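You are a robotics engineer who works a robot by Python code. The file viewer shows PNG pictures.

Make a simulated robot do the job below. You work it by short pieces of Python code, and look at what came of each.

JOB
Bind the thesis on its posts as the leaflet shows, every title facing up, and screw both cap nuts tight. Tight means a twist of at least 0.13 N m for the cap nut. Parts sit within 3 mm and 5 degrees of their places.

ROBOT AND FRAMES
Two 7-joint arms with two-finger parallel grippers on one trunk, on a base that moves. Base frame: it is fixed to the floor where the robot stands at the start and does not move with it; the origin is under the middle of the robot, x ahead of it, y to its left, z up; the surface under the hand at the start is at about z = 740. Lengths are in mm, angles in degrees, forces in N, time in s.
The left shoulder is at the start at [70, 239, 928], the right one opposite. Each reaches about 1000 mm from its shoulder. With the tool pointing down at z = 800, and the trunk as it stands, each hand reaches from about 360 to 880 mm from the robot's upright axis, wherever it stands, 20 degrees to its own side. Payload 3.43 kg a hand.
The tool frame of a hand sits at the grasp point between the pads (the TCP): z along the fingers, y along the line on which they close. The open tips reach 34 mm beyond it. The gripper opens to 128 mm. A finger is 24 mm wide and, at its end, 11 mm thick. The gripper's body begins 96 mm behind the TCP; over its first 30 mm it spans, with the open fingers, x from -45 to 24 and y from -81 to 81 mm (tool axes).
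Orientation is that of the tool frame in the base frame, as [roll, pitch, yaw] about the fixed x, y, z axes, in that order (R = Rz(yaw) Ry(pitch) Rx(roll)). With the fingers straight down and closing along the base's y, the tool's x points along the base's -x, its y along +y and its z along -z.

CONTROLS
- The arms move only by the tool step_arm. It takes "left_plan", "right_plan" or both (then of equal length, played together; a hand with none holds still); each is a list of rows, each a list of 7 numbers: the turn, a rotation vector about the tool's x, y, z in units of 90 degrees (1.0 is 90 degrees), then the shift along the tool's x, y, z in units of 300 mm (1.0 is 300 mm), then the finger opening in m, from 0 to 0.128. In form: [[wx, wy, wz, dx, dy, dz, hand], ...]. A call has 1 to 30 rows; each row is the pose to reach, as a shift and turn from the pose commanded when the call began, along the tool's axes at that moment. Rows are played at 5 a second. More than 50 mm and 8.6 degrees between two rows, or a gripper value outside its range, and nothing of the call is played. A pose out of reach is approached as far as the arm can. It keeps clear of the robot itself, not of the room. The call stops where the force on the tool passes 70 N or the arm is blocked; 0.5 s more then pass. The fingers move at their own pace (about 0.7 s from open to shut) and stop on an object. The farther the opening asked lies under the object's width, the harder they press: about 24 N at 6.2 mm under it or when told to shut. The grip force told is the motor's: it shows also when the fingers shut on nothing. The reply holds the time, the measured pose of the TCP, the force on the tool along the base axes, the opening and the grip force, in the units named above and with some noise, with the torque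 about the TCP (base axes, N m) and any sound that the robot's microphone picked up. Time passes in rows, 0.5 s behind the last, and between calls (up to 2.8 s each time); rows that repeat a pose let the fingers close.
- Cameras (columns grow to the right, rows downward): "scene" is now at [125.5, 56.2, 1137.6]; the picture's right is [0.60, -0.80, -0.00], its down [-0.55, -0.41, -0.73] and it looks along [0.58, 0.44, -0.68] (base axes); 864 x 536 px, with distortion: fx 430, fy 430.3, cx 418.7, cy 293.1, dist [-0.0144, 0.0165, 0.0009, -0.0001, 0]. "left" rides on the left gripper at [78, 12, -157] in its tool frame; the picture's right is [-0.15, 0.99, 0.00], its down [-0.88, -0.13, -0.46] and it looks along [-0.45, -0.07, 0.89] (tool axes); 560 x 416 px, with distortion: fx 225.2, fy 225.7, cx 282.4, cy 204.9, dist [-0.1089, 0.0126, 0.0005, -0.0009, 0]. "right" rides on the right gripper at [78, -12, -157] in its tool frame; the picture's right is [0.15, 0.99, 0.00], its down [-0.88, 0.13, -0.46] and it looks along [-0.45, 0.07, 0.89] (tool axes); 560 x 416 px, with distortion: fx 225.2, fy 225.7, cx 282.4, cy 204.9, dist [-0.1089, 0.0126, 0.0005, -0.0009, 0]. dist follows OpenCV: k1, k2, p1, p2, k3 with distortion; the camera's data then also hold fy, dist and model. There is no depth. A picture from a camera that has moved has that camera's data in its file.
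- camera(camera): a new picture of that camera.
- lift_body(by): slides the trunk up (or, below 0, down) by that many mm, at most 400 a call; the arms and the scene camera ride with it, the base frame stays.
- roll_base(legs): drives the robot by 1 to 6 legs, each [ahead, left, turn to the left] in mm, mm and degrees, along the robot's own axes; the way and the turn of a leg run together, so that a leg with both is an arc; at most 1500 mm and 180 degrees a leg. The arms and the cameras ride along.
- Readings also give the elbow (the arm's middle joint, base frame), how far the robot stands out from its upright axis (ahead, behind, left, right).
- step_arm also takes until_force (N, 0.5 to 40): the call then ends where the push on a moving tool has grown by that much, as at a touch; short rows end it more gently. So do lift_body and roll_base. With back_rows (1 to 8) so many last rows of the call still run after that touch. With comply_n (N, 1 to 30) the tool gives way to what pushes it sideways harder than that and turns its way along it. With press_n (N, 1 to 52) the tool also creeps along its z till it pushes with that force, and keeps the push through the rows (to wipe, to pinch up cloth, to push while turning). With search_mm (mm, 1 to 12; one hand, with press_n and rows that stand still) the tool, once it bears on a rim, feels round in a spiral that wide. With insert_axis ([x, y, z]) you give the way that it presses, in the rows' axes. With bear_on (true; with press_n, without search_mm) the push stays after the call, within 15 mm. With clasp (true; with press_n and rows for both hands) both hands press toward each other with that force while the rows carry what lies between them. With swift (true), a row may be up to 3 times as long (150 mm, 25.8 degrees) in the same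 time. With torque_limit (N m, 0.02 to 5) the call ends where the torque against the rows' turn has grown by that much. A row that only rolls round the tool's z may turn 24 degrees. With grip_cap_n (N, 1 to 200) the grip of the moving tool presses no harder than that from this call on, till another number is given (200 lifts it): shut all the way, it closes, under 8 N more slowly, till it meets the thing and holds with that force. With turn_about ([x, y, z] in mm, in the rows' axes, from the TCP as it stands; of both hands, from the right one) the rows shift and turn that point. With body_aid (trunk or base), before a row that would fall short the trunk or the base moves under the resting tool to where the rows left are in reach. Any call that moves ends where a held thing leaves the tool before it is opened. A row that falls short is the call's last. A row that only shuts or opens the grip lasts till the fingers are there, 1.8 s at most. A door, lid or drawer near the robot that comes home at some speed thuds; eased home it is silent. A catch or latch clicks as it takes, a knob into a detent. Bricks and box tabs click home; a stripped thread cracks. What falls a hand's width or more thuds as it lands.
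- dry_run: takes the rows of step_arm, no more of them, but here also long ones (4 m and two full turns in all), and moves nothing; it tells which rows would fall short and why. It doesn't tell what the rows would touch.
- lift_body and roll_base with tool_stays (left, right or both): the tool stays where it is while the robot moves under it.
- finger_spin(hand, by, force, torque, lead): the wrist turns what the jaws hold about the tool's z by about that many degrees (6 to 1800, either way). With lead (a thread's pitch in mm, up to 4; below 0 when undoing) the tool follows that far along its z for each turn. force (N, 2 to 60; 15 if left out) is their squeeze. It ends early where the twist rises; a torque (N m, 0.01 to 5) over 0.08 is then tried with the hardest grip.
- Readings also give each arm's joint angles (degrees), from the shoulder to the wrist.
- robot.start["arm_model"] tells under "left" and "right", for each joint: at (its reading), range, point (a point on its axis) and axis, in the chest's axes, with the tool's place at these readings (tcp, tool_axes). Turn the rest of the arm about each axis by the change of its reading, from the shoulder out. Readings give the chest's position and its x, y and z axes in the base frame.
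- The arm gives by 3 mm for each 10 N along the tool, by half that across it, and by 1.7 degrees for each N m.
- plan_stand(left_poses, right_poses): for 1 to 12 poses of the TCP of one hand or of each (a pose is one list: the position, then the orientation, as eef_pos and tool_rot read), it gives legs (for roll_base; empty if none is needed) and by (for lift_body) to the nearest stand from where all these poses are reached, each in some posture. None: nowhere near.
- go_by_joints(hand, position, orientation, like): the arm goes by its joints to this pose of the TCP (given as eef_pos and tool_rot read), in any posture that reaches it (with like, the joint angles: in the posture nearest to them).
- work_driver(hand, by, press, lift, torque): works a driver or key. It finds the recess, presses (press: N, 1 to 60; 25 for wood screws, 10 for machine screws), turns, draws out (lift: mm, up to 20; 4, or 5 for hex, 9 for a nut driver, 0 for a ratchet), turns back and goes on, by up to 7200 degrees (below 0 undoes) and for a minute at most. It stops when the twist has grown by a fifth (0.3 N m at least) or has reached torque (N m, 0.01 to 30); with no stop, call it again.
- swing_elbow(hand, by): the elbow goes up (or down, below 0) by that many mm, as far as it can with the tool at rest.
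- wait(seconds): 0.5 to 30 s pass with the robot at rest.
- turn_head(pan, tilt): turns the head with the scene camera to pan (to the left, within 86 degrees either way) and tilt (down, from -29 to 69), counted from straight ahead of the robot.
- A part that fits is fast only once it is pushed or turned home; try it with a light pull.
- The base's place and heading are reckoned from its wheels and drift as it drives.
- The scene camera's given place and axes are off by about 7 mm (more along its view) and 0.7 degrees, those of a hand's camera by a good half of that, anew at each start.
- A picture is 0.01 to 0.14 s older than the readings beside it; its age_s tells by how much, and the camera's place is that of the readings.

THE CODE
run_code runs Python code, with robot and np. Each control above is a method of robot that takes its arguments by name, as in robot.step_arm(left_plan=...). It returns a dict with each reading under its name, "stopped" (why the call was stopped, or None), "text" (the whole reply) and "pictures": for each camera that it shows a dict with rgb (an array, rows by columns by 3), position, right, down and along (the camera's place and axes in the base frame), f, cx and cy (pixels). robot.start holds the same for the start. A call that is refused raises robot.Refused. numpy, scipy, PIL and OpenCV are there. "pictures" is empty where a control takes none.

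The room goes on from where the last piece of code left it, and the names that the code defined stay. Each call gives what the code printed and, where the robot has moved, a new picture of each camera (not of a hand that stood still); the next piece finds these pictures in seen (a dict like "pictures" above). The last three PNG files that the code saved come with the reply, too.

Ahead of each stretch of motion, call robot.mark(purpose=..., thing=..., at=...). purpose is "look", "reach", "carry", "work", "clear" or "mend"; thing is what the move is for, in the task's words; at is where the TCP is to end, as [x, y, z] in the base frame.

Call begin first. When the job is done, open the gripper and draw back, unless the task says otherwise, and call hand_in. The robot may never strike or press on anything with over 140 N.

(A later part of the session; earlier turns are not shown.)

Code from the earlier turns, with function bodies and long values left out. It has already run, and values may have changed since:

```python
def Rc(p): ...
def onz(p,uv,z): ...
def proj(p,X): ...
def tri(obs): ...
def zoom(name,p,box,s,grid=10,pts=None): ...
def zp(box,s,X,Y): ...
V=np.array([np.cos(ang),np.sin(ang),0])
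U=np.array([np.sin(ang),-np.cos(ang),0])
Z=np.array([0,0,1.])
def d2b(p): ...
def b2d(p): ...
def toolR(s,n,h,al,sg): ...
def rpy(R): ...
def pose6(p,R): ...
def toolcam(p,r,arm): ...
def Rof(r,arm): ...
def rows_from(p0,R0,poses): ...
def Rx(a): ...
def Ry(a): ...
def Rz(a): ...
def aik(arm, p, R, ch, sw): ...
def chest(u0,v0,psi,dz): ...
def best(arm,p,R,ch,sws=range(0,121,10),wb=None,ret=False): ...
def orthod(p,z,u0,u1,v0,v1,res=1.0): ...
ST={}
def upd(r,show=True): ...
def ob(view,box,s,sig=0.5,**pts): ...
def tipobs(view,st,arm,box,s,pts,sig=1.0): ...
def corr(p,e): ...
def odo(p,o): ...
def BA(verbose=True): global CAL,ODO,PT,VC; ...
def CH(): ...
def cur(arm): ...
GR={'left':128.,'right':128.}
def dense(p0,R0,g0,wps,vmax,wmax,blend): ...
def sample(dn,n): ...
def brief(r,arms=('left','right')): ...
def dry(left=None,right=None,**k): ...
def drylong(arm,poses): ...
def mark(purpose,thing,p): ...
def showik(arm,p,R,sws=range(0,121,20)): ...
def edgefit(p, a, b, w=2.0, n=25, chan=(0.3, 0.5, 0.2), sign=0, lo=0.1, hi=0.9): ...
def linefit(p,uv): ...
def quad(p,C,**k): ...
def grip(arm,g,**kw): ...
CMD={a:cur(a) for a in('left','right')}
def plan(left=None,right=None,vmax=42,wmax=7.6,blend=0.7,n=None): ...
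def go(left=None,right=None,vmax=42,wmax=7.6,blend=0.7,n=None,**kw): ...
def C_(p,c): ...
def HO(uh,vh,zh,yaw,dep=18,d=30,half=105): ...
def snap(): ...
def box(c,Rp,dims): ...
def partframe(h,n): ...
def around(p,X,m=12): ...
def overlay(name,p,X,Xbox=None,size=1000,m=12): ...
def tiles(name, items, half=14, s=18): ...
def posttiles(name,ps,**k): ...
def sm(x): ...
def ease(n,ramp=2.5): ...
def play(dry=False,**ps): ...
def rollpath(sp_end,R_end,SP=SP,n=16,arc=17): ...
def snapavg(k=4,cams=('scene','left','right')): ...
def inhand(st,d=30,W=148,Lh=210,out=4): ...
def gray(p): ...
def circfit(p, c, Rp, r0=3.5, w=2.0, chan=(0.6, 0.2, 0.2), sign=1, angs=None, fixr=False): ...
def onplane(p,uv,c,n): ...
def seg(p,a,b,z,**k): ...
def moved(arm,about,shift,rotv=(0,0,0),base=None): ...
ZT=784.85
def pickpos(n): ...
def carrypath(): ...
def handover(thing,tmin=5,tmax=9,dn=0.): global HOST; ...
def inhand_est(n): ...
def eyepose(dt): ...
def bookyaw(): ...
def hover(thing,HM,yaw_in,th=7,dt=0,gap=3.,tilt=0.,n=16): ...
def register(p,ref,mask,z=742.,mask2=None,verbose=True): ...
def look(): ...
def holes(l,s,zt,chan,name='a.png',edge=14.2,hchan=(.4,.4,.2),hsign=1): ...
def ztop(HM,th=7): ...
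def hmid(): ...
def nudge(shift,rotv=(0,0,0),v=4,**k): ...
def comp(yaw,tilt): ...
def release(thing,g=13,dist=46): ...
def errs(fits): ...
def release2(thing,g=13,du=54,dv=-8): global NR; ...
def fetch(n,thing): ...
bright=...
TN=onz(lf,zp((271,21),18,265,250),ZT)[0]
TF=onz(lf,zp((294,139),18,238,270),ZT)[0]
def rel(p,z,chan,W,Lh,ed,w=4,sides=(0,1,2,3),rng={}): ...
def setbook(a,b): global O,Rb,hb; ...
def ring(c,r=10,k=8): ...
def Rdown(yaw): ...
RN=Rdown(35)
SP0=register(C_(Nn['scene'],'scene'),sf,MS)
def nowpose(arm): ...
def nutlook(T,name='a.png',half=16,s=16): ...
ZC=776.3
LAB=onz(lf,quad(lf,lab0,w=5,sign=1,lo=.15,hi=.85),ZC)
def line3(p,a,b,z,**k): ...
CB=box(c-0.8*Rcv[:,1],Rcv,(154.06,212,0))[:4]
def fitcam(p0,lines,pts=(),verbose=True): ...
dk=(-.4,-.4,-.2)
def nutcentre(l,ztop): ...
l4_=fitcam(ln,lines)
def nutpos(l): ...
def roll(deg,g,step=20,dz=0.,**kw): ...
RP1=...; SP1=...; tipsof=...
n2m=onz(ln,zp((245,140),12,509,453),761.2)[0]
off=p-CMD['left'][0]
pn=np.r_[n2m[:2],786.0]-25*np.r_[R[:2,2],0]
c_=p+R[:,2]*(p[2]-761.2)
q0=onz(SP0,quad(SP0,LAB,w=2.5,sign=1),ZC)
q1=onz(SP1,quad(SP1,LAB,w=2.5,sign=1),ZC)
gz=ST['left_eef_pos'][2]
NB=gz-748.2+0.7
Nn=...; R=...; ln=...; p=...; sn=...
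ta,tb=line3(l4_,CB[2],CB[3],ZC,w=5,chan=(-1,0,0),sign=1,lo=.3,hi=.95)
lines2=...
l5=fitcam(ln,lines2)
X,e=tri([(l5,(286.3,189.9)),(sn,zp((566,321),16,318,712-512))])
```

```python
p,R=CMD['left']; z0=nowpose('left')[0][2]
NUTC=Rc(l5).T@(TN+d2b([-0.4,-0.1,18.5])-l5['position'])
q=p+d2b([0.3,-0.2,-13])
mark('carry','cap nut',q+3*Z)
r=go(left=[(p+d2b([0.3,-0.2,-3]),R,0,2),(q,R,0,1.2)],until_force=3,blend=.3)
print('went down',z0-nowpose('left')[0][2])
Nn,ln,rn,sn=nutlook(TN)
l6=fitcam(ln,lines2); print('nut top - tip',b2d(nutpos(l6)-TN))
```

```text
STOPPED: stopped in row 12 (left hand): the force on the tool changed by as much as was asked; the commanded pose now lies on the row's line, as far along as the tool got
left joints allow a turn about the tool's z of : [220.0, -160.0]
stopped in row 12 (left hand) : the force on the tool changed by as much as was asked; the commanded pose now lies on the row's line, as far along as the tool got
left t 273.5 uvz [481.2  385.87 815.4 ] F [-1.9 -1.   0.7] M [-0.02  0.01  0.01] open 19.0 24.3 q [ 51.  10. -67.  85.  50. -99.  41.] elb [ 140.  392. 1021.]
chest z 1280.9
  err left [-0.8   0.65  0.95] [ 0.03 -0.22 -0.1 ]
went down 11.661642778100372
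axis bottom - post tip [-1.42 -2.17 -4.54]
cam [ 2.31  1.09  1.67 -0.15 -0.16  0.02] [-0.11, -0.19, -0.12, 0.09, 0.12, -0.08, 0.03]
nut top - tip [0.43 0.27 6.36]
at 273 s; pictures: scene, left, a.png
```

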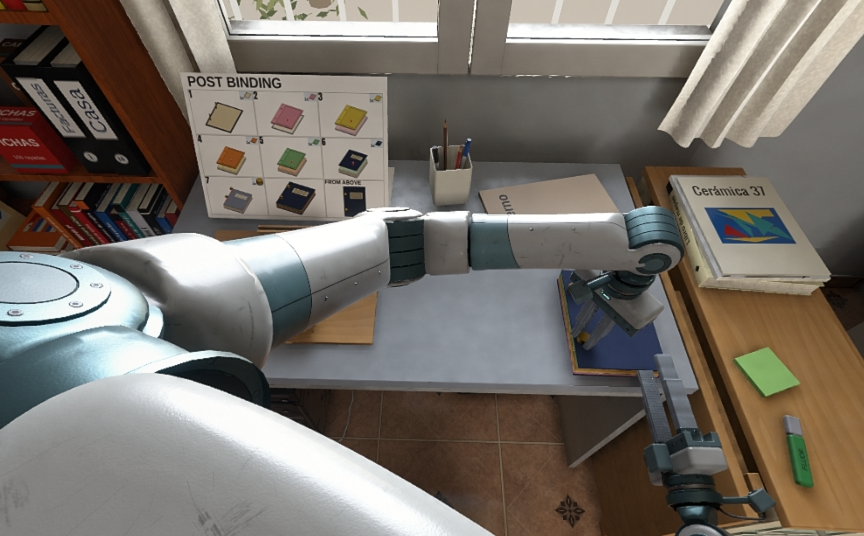

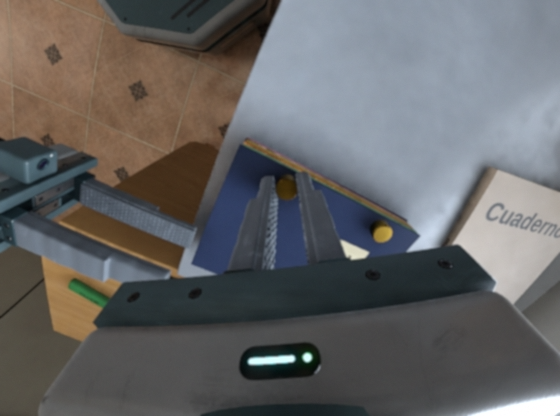

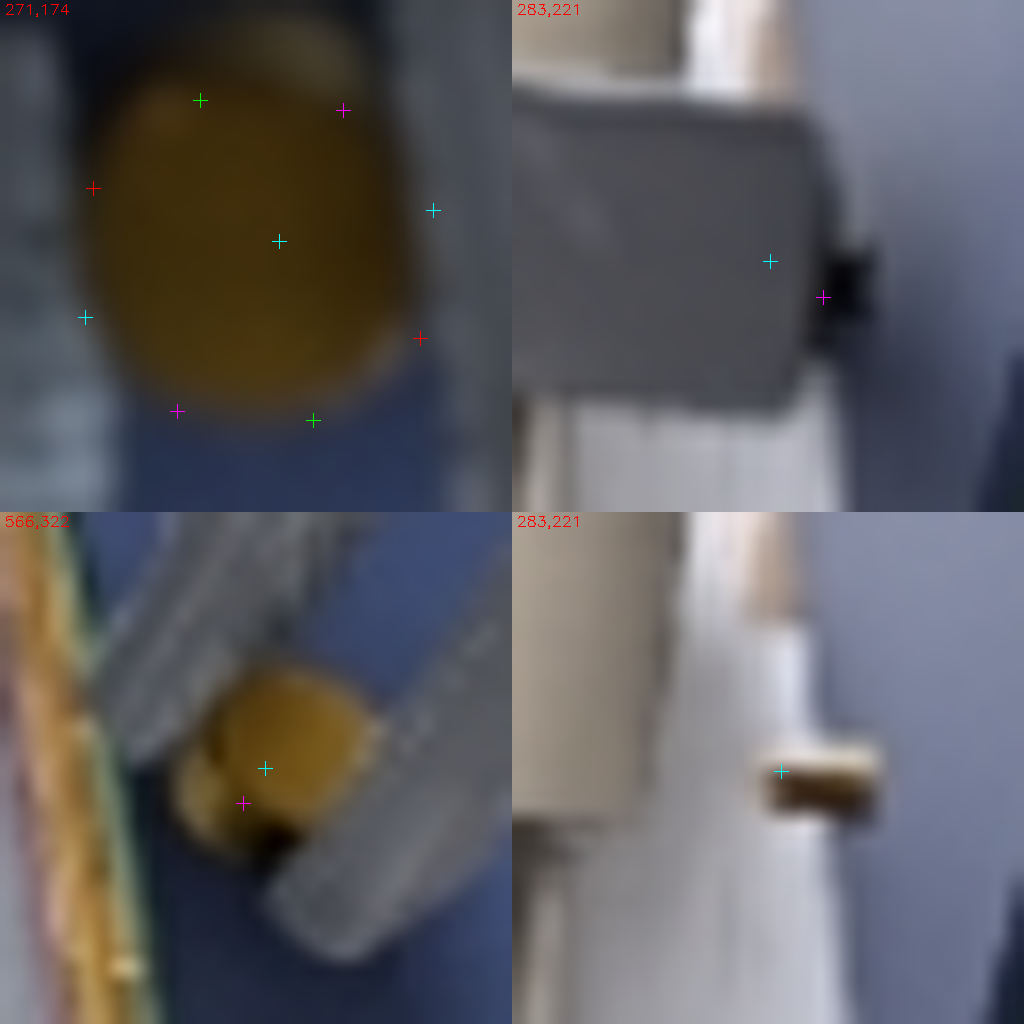

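```python
mark('work','cap nut',cur('left')[0]-1*Z)
z0=nowpose('left')[0][2]
r=roll(180,0,step=18,press_n=3,torque_limit=0.12)
print('went down',z0-nowpose('left')[0][2])
if not r['stopped']:
    r=grip('left',30)
    r=roll(-200,30,step=22,dz=2.8)
    print('z now',nowpose('left')[0][2],z0)
    Nn=snapavg(2)
    tiles('a.png',[(Nn['right'],(299,237),[]),(Nn['left'],(286,190),[])],half=24,s=12)
```

```text
left joints allow a turn about the tool's z of : [40.0, -340.0]
left t 276.6 uvz [480.59 384.86 815.7 ] F [ 0.3 -0.8  2. ] M [-0.    0.05  0.  ] open 19.0 23.8 q [  68.   13.  -93.   85.   68.  -81. -129.] elb [ 152.  446. 1118.]
chest z 1280.9
went down 0.8809354671470828
left_mean force : [-0.46, -0.1, 0.73]
right_mean force : [0.14, -0.01, -0.03]
left joints allow a turn about the tool's z of : [40.0, -340.0]
left t 277.1 uvz [481.42 385.27 814.  ] F [ 1.   0.3 -0.5] M [ 0.01  0.01 -0.01] open 30.2 0.1 q [  68.   13.  -93.   85.   68.  -81. -129.] elb [ 151.  445. 1118.]
right t 277.1 uvz [575.89 289.8  816.5 ] F [0.  0.1 0.4] M [-0.05  0.02 -0.01] open 52.3 0.0 q [ 20.  44. -74. 101. -91. -37.  41.] elb [ 705. -218.  977.]
chest z 1280.8
left joints allow a turn about the tool's z of : [240.0, -140.0]
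left t 279.9 uvz [481.76 384.52 813.2 ] F [-0.   0.2 -0.9] M [-0.04 -0.02  0.04] open 30.2 0.0 q [  47.    8.  -61.   85.   44. -102.   57.] elb [ 143.  370. 1002.]
chest z 1281.3
z now 813.8389987700499 816.9051621928244
at 280 s; pictures: scene, left, a.png
```

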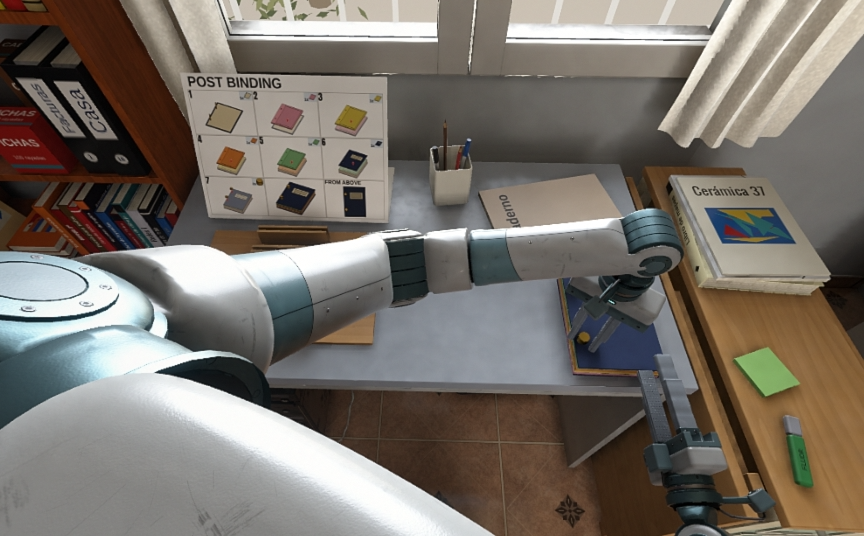

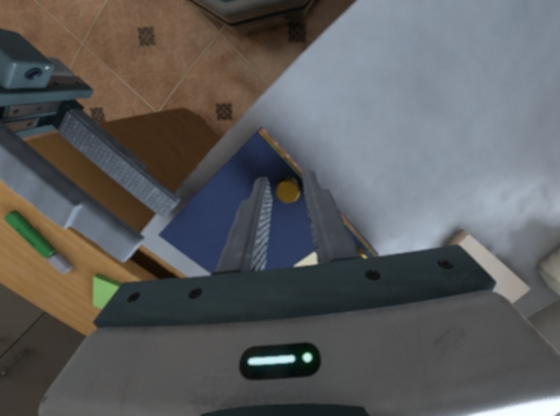

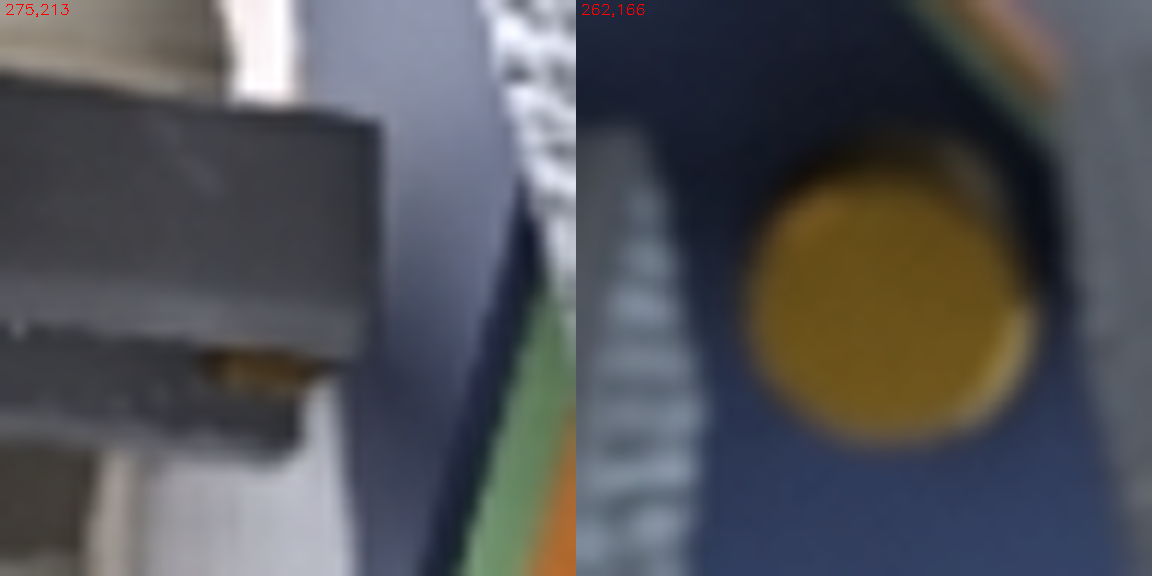

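```python
r=upd(robot.step_arm(left_plan=[[0,0,0,0,1.2*t/300,-5*t/300,0.030] for t in(.3,.75,1)]),False); brief(r,['left'])
z0=nowpose('left')[0][2]; print(z0)
Nq=snapavg(2)
if z0>816.5:
    mark('work','cap nut',cur('left')[0]-3*Z)
    r=upd(robot.finger_spin(hand='left',by=1620,force=15,torque=0.19,lead=0.8),False); brief(r,['left']); CMD['left']=cur('left'); GR['left']=ST['left_opening']
    print('went down',z0-nowpose('left')[0][2])
Nn=snapavg(2)
tiles('a.png',[(Nq['right'],(299,237),[]),(Nq['left'],(286,190),[]),(Nn['right'],(299,237),[]),(Nn['left'],(286,190),[])],half=24,s=11)
```

```text
left joints allow a turn about the tool's z of : [240.0, -140.0]
left t 281.0 uvz [481.61 385.04 816.5 ] F [ 0.6  0.1 -0.5] M [ 0.01 -0.03 -0.01] open 30.2 0.1 q [  47.    8.  -60.   85.   44. -103.   57.] elb [ 144.  375. 1003.]
chest z 1281.3
818.4737851242448
STOPPED: the twist at the wrist rose to the torque asked for
left_mean force : [-0.17, -0.09, 0.13]
right_mean force : [-0.16, 0.18, 0.07]
fingers rolled : 1307.0
strokes : 10
left t 340.1 uvz [481.42 385.27 812.7 ] F [0.4 0.1 0.5] M [0.01 0.06 0.05] open 31.2 0.1 q [  46.    7.  -59.   85.   43. -103.    9.] elb [145. 365. 995.]
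chest z 1281.3
went down 6.292297989572944
at 340 s; pictures: scene, left, a.png
```

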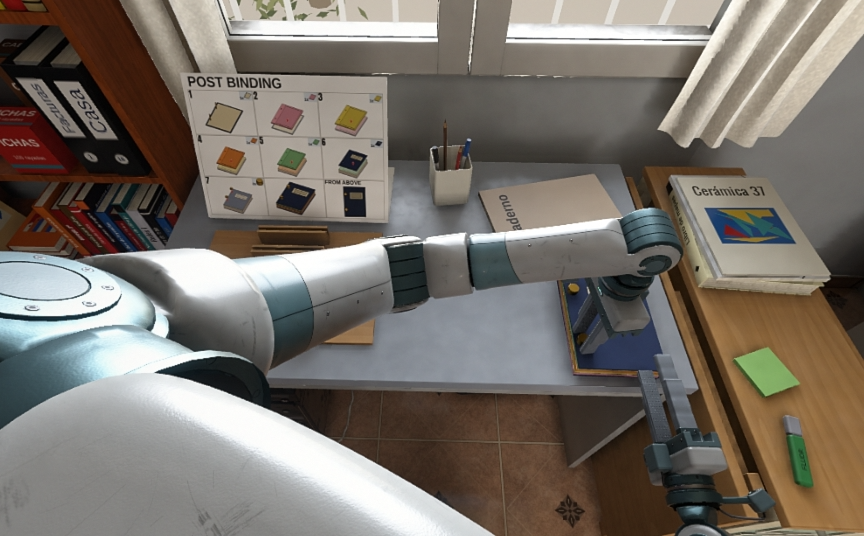

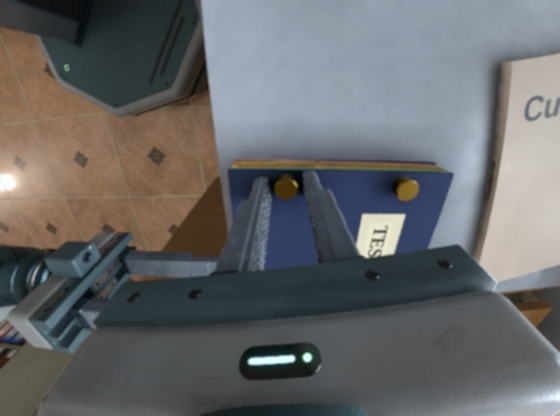

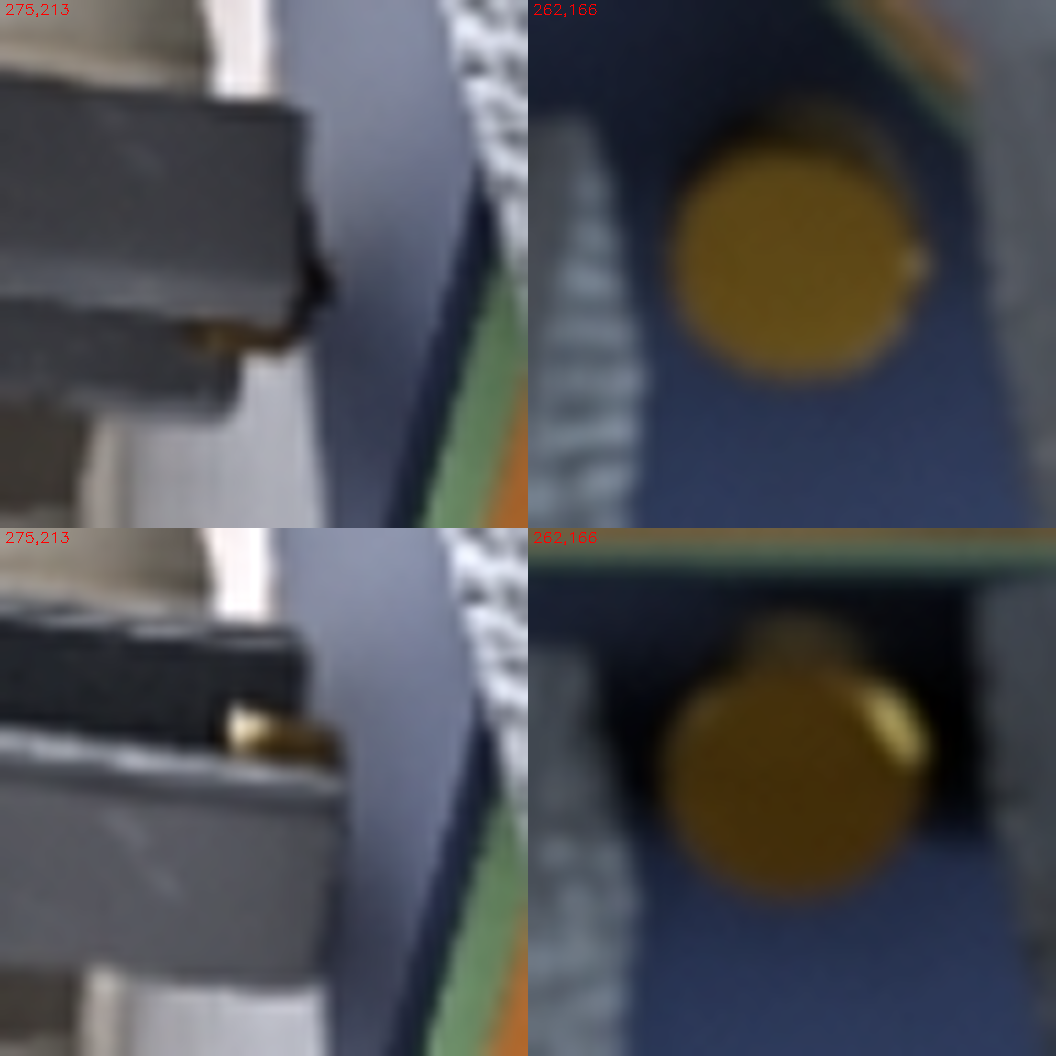

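```python
p,R=CMD['left']; pR,RR=CMD['right']
Lw=[(p+35*Z,R,50,14),(p+130*Z-70*U+50*V,R,110)]
Rw=[(pR-55*V+25*Z,RR,80)]
pls,ps=plan(left=Lw,right=Rw); t=robot.dry_run(**pls)['text']; print(t)
if 'every row' in t:
    mark('clear','cap nut',Lw[-1][0])
    r=go(left=Lw,right=Rw)
Nz=snapavg(3); lz,rz,sz=C_(Nz['left'],'left'),C_(Nz['right'],'right'),C_(Nz['scene'],'scene')
BX=np.r_[CB+16*Z,CB-37*Z]
for f,q in zip('abc',(lz,rz,sz)):
    b=around(q,BX,8); zoom(f+'.png',bright(q,1.15),b,max(1,int(1100/max(b[2]-b[0],b[3]-b[1]))),grid=0)
```

```text
every row is in reach
left joints allow a turn about the tool's z of : [190.0, -160.0]
right joints allow a turn about the tool's z of : [130.0, -210.0]
left t 343.1 uvz [411.89 434.08 940.  ] F [0.3 0.1 0.2] M [-0.01  0.   -0.01] open 109.7 0.0 q [  65.   24.  -71.  100.   68. -100.   20.] elb [  75.  472. 1123.]
right t 343.1 uvz [574.07 235.73 841.1 ] F [-0.1  0.   0.5] M [ 0.01 -0.01 -0.01] open 79.2 0.0 q [ 16.  51. -73. 109. -91. -40.  40.] elb [ 721. -260. 1004.]
chest z 1283.0
  err left [ 0.48 -1.19 -2.7 ] [ 0.18 -0.58  0.  ]
  err right [-0.93 -1.27  1.1 ] [ 0.4  0.3 -0.1]
at 343 s; pictures: scene, right, left, a.png, b.png, c.png
```

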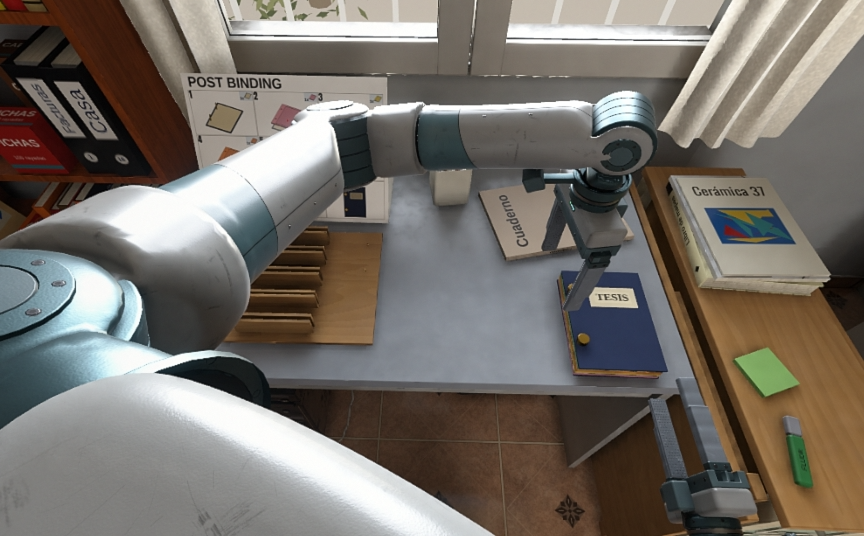

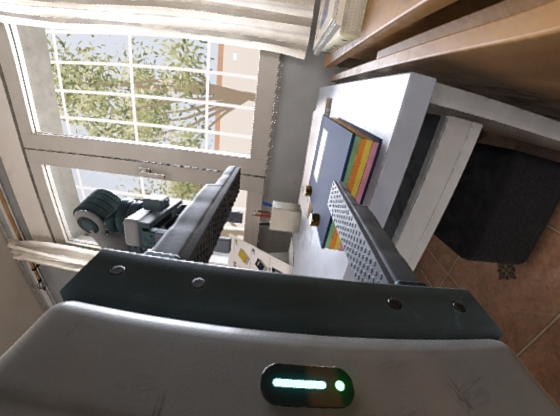

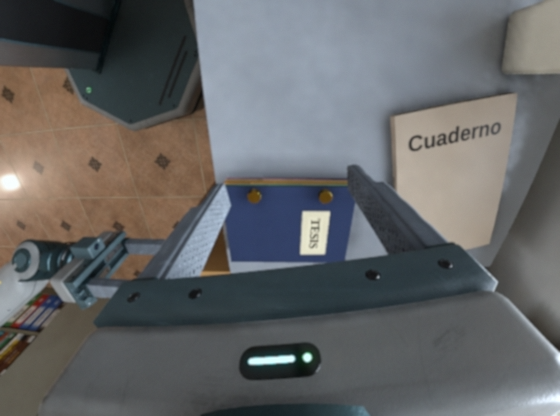

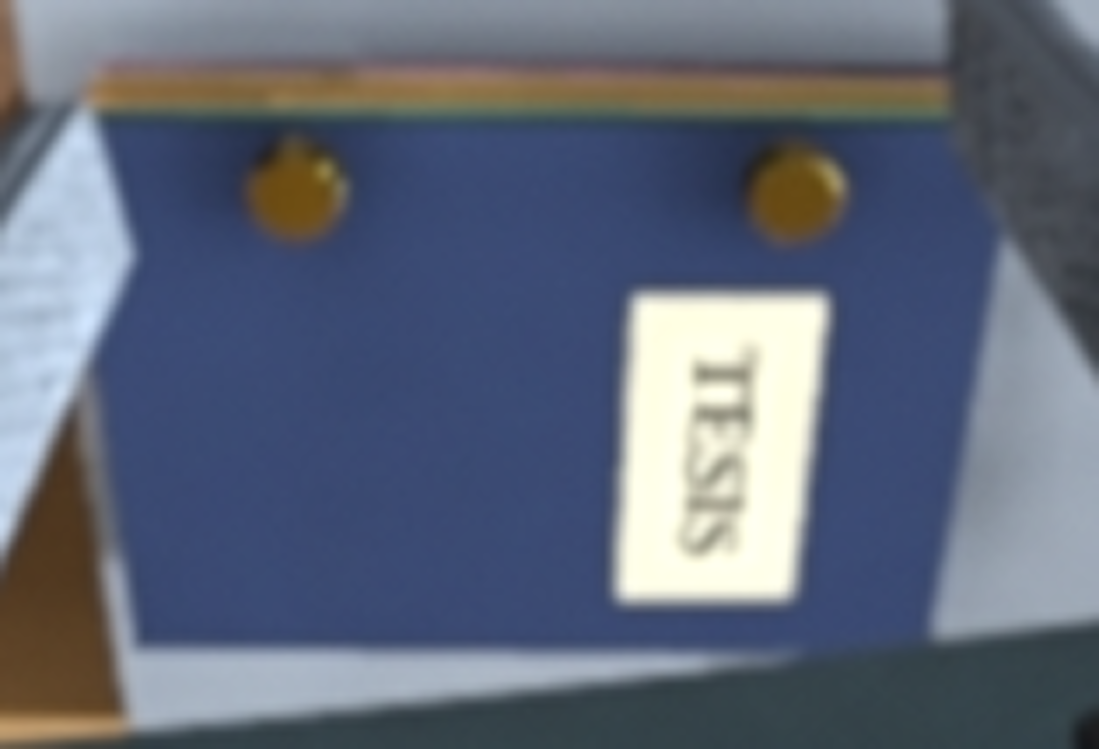

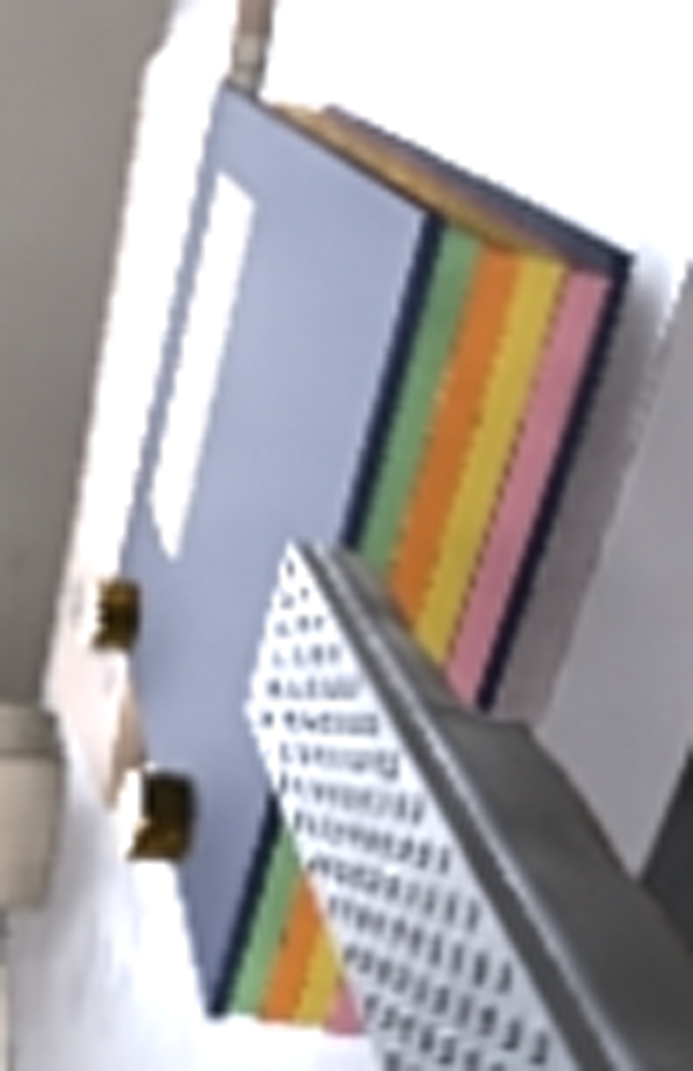

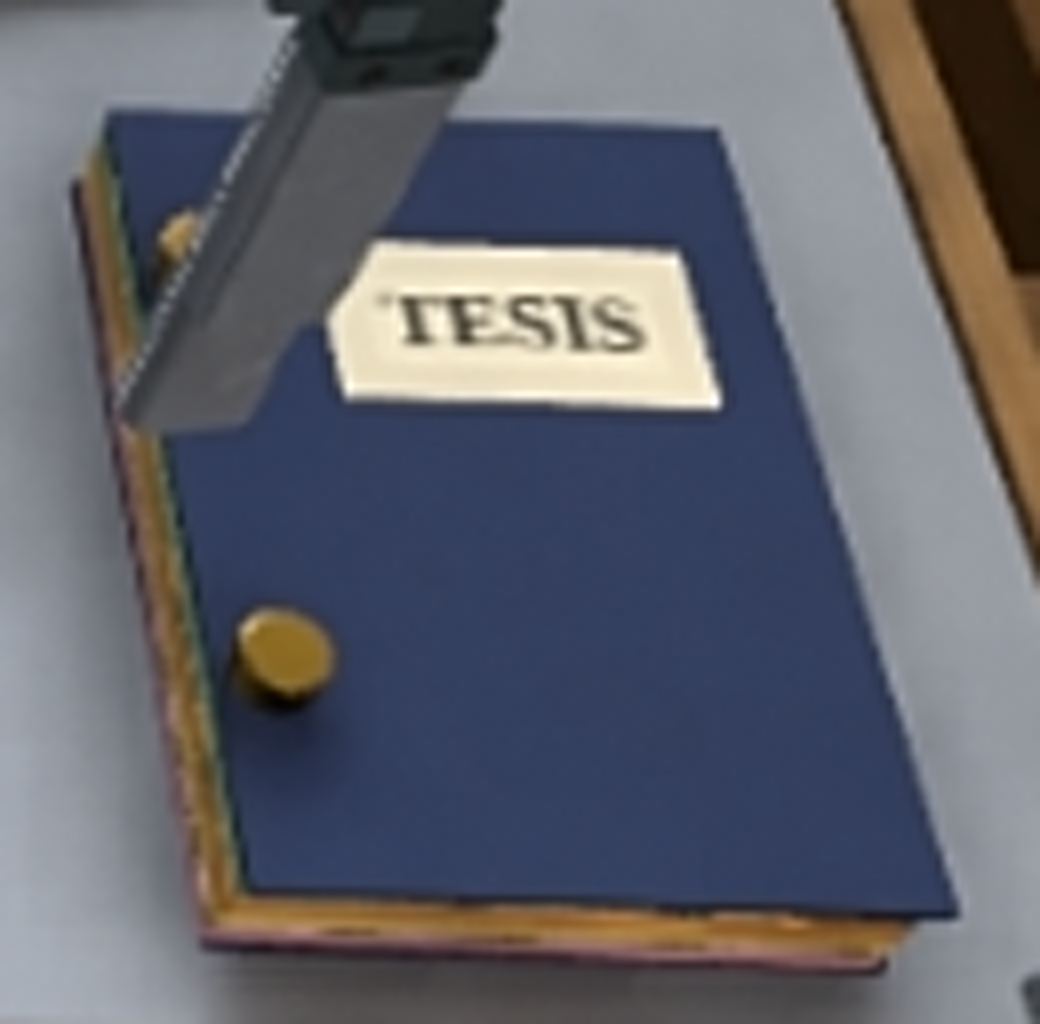

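Request:
hand_in()

```text
Handed in.
```

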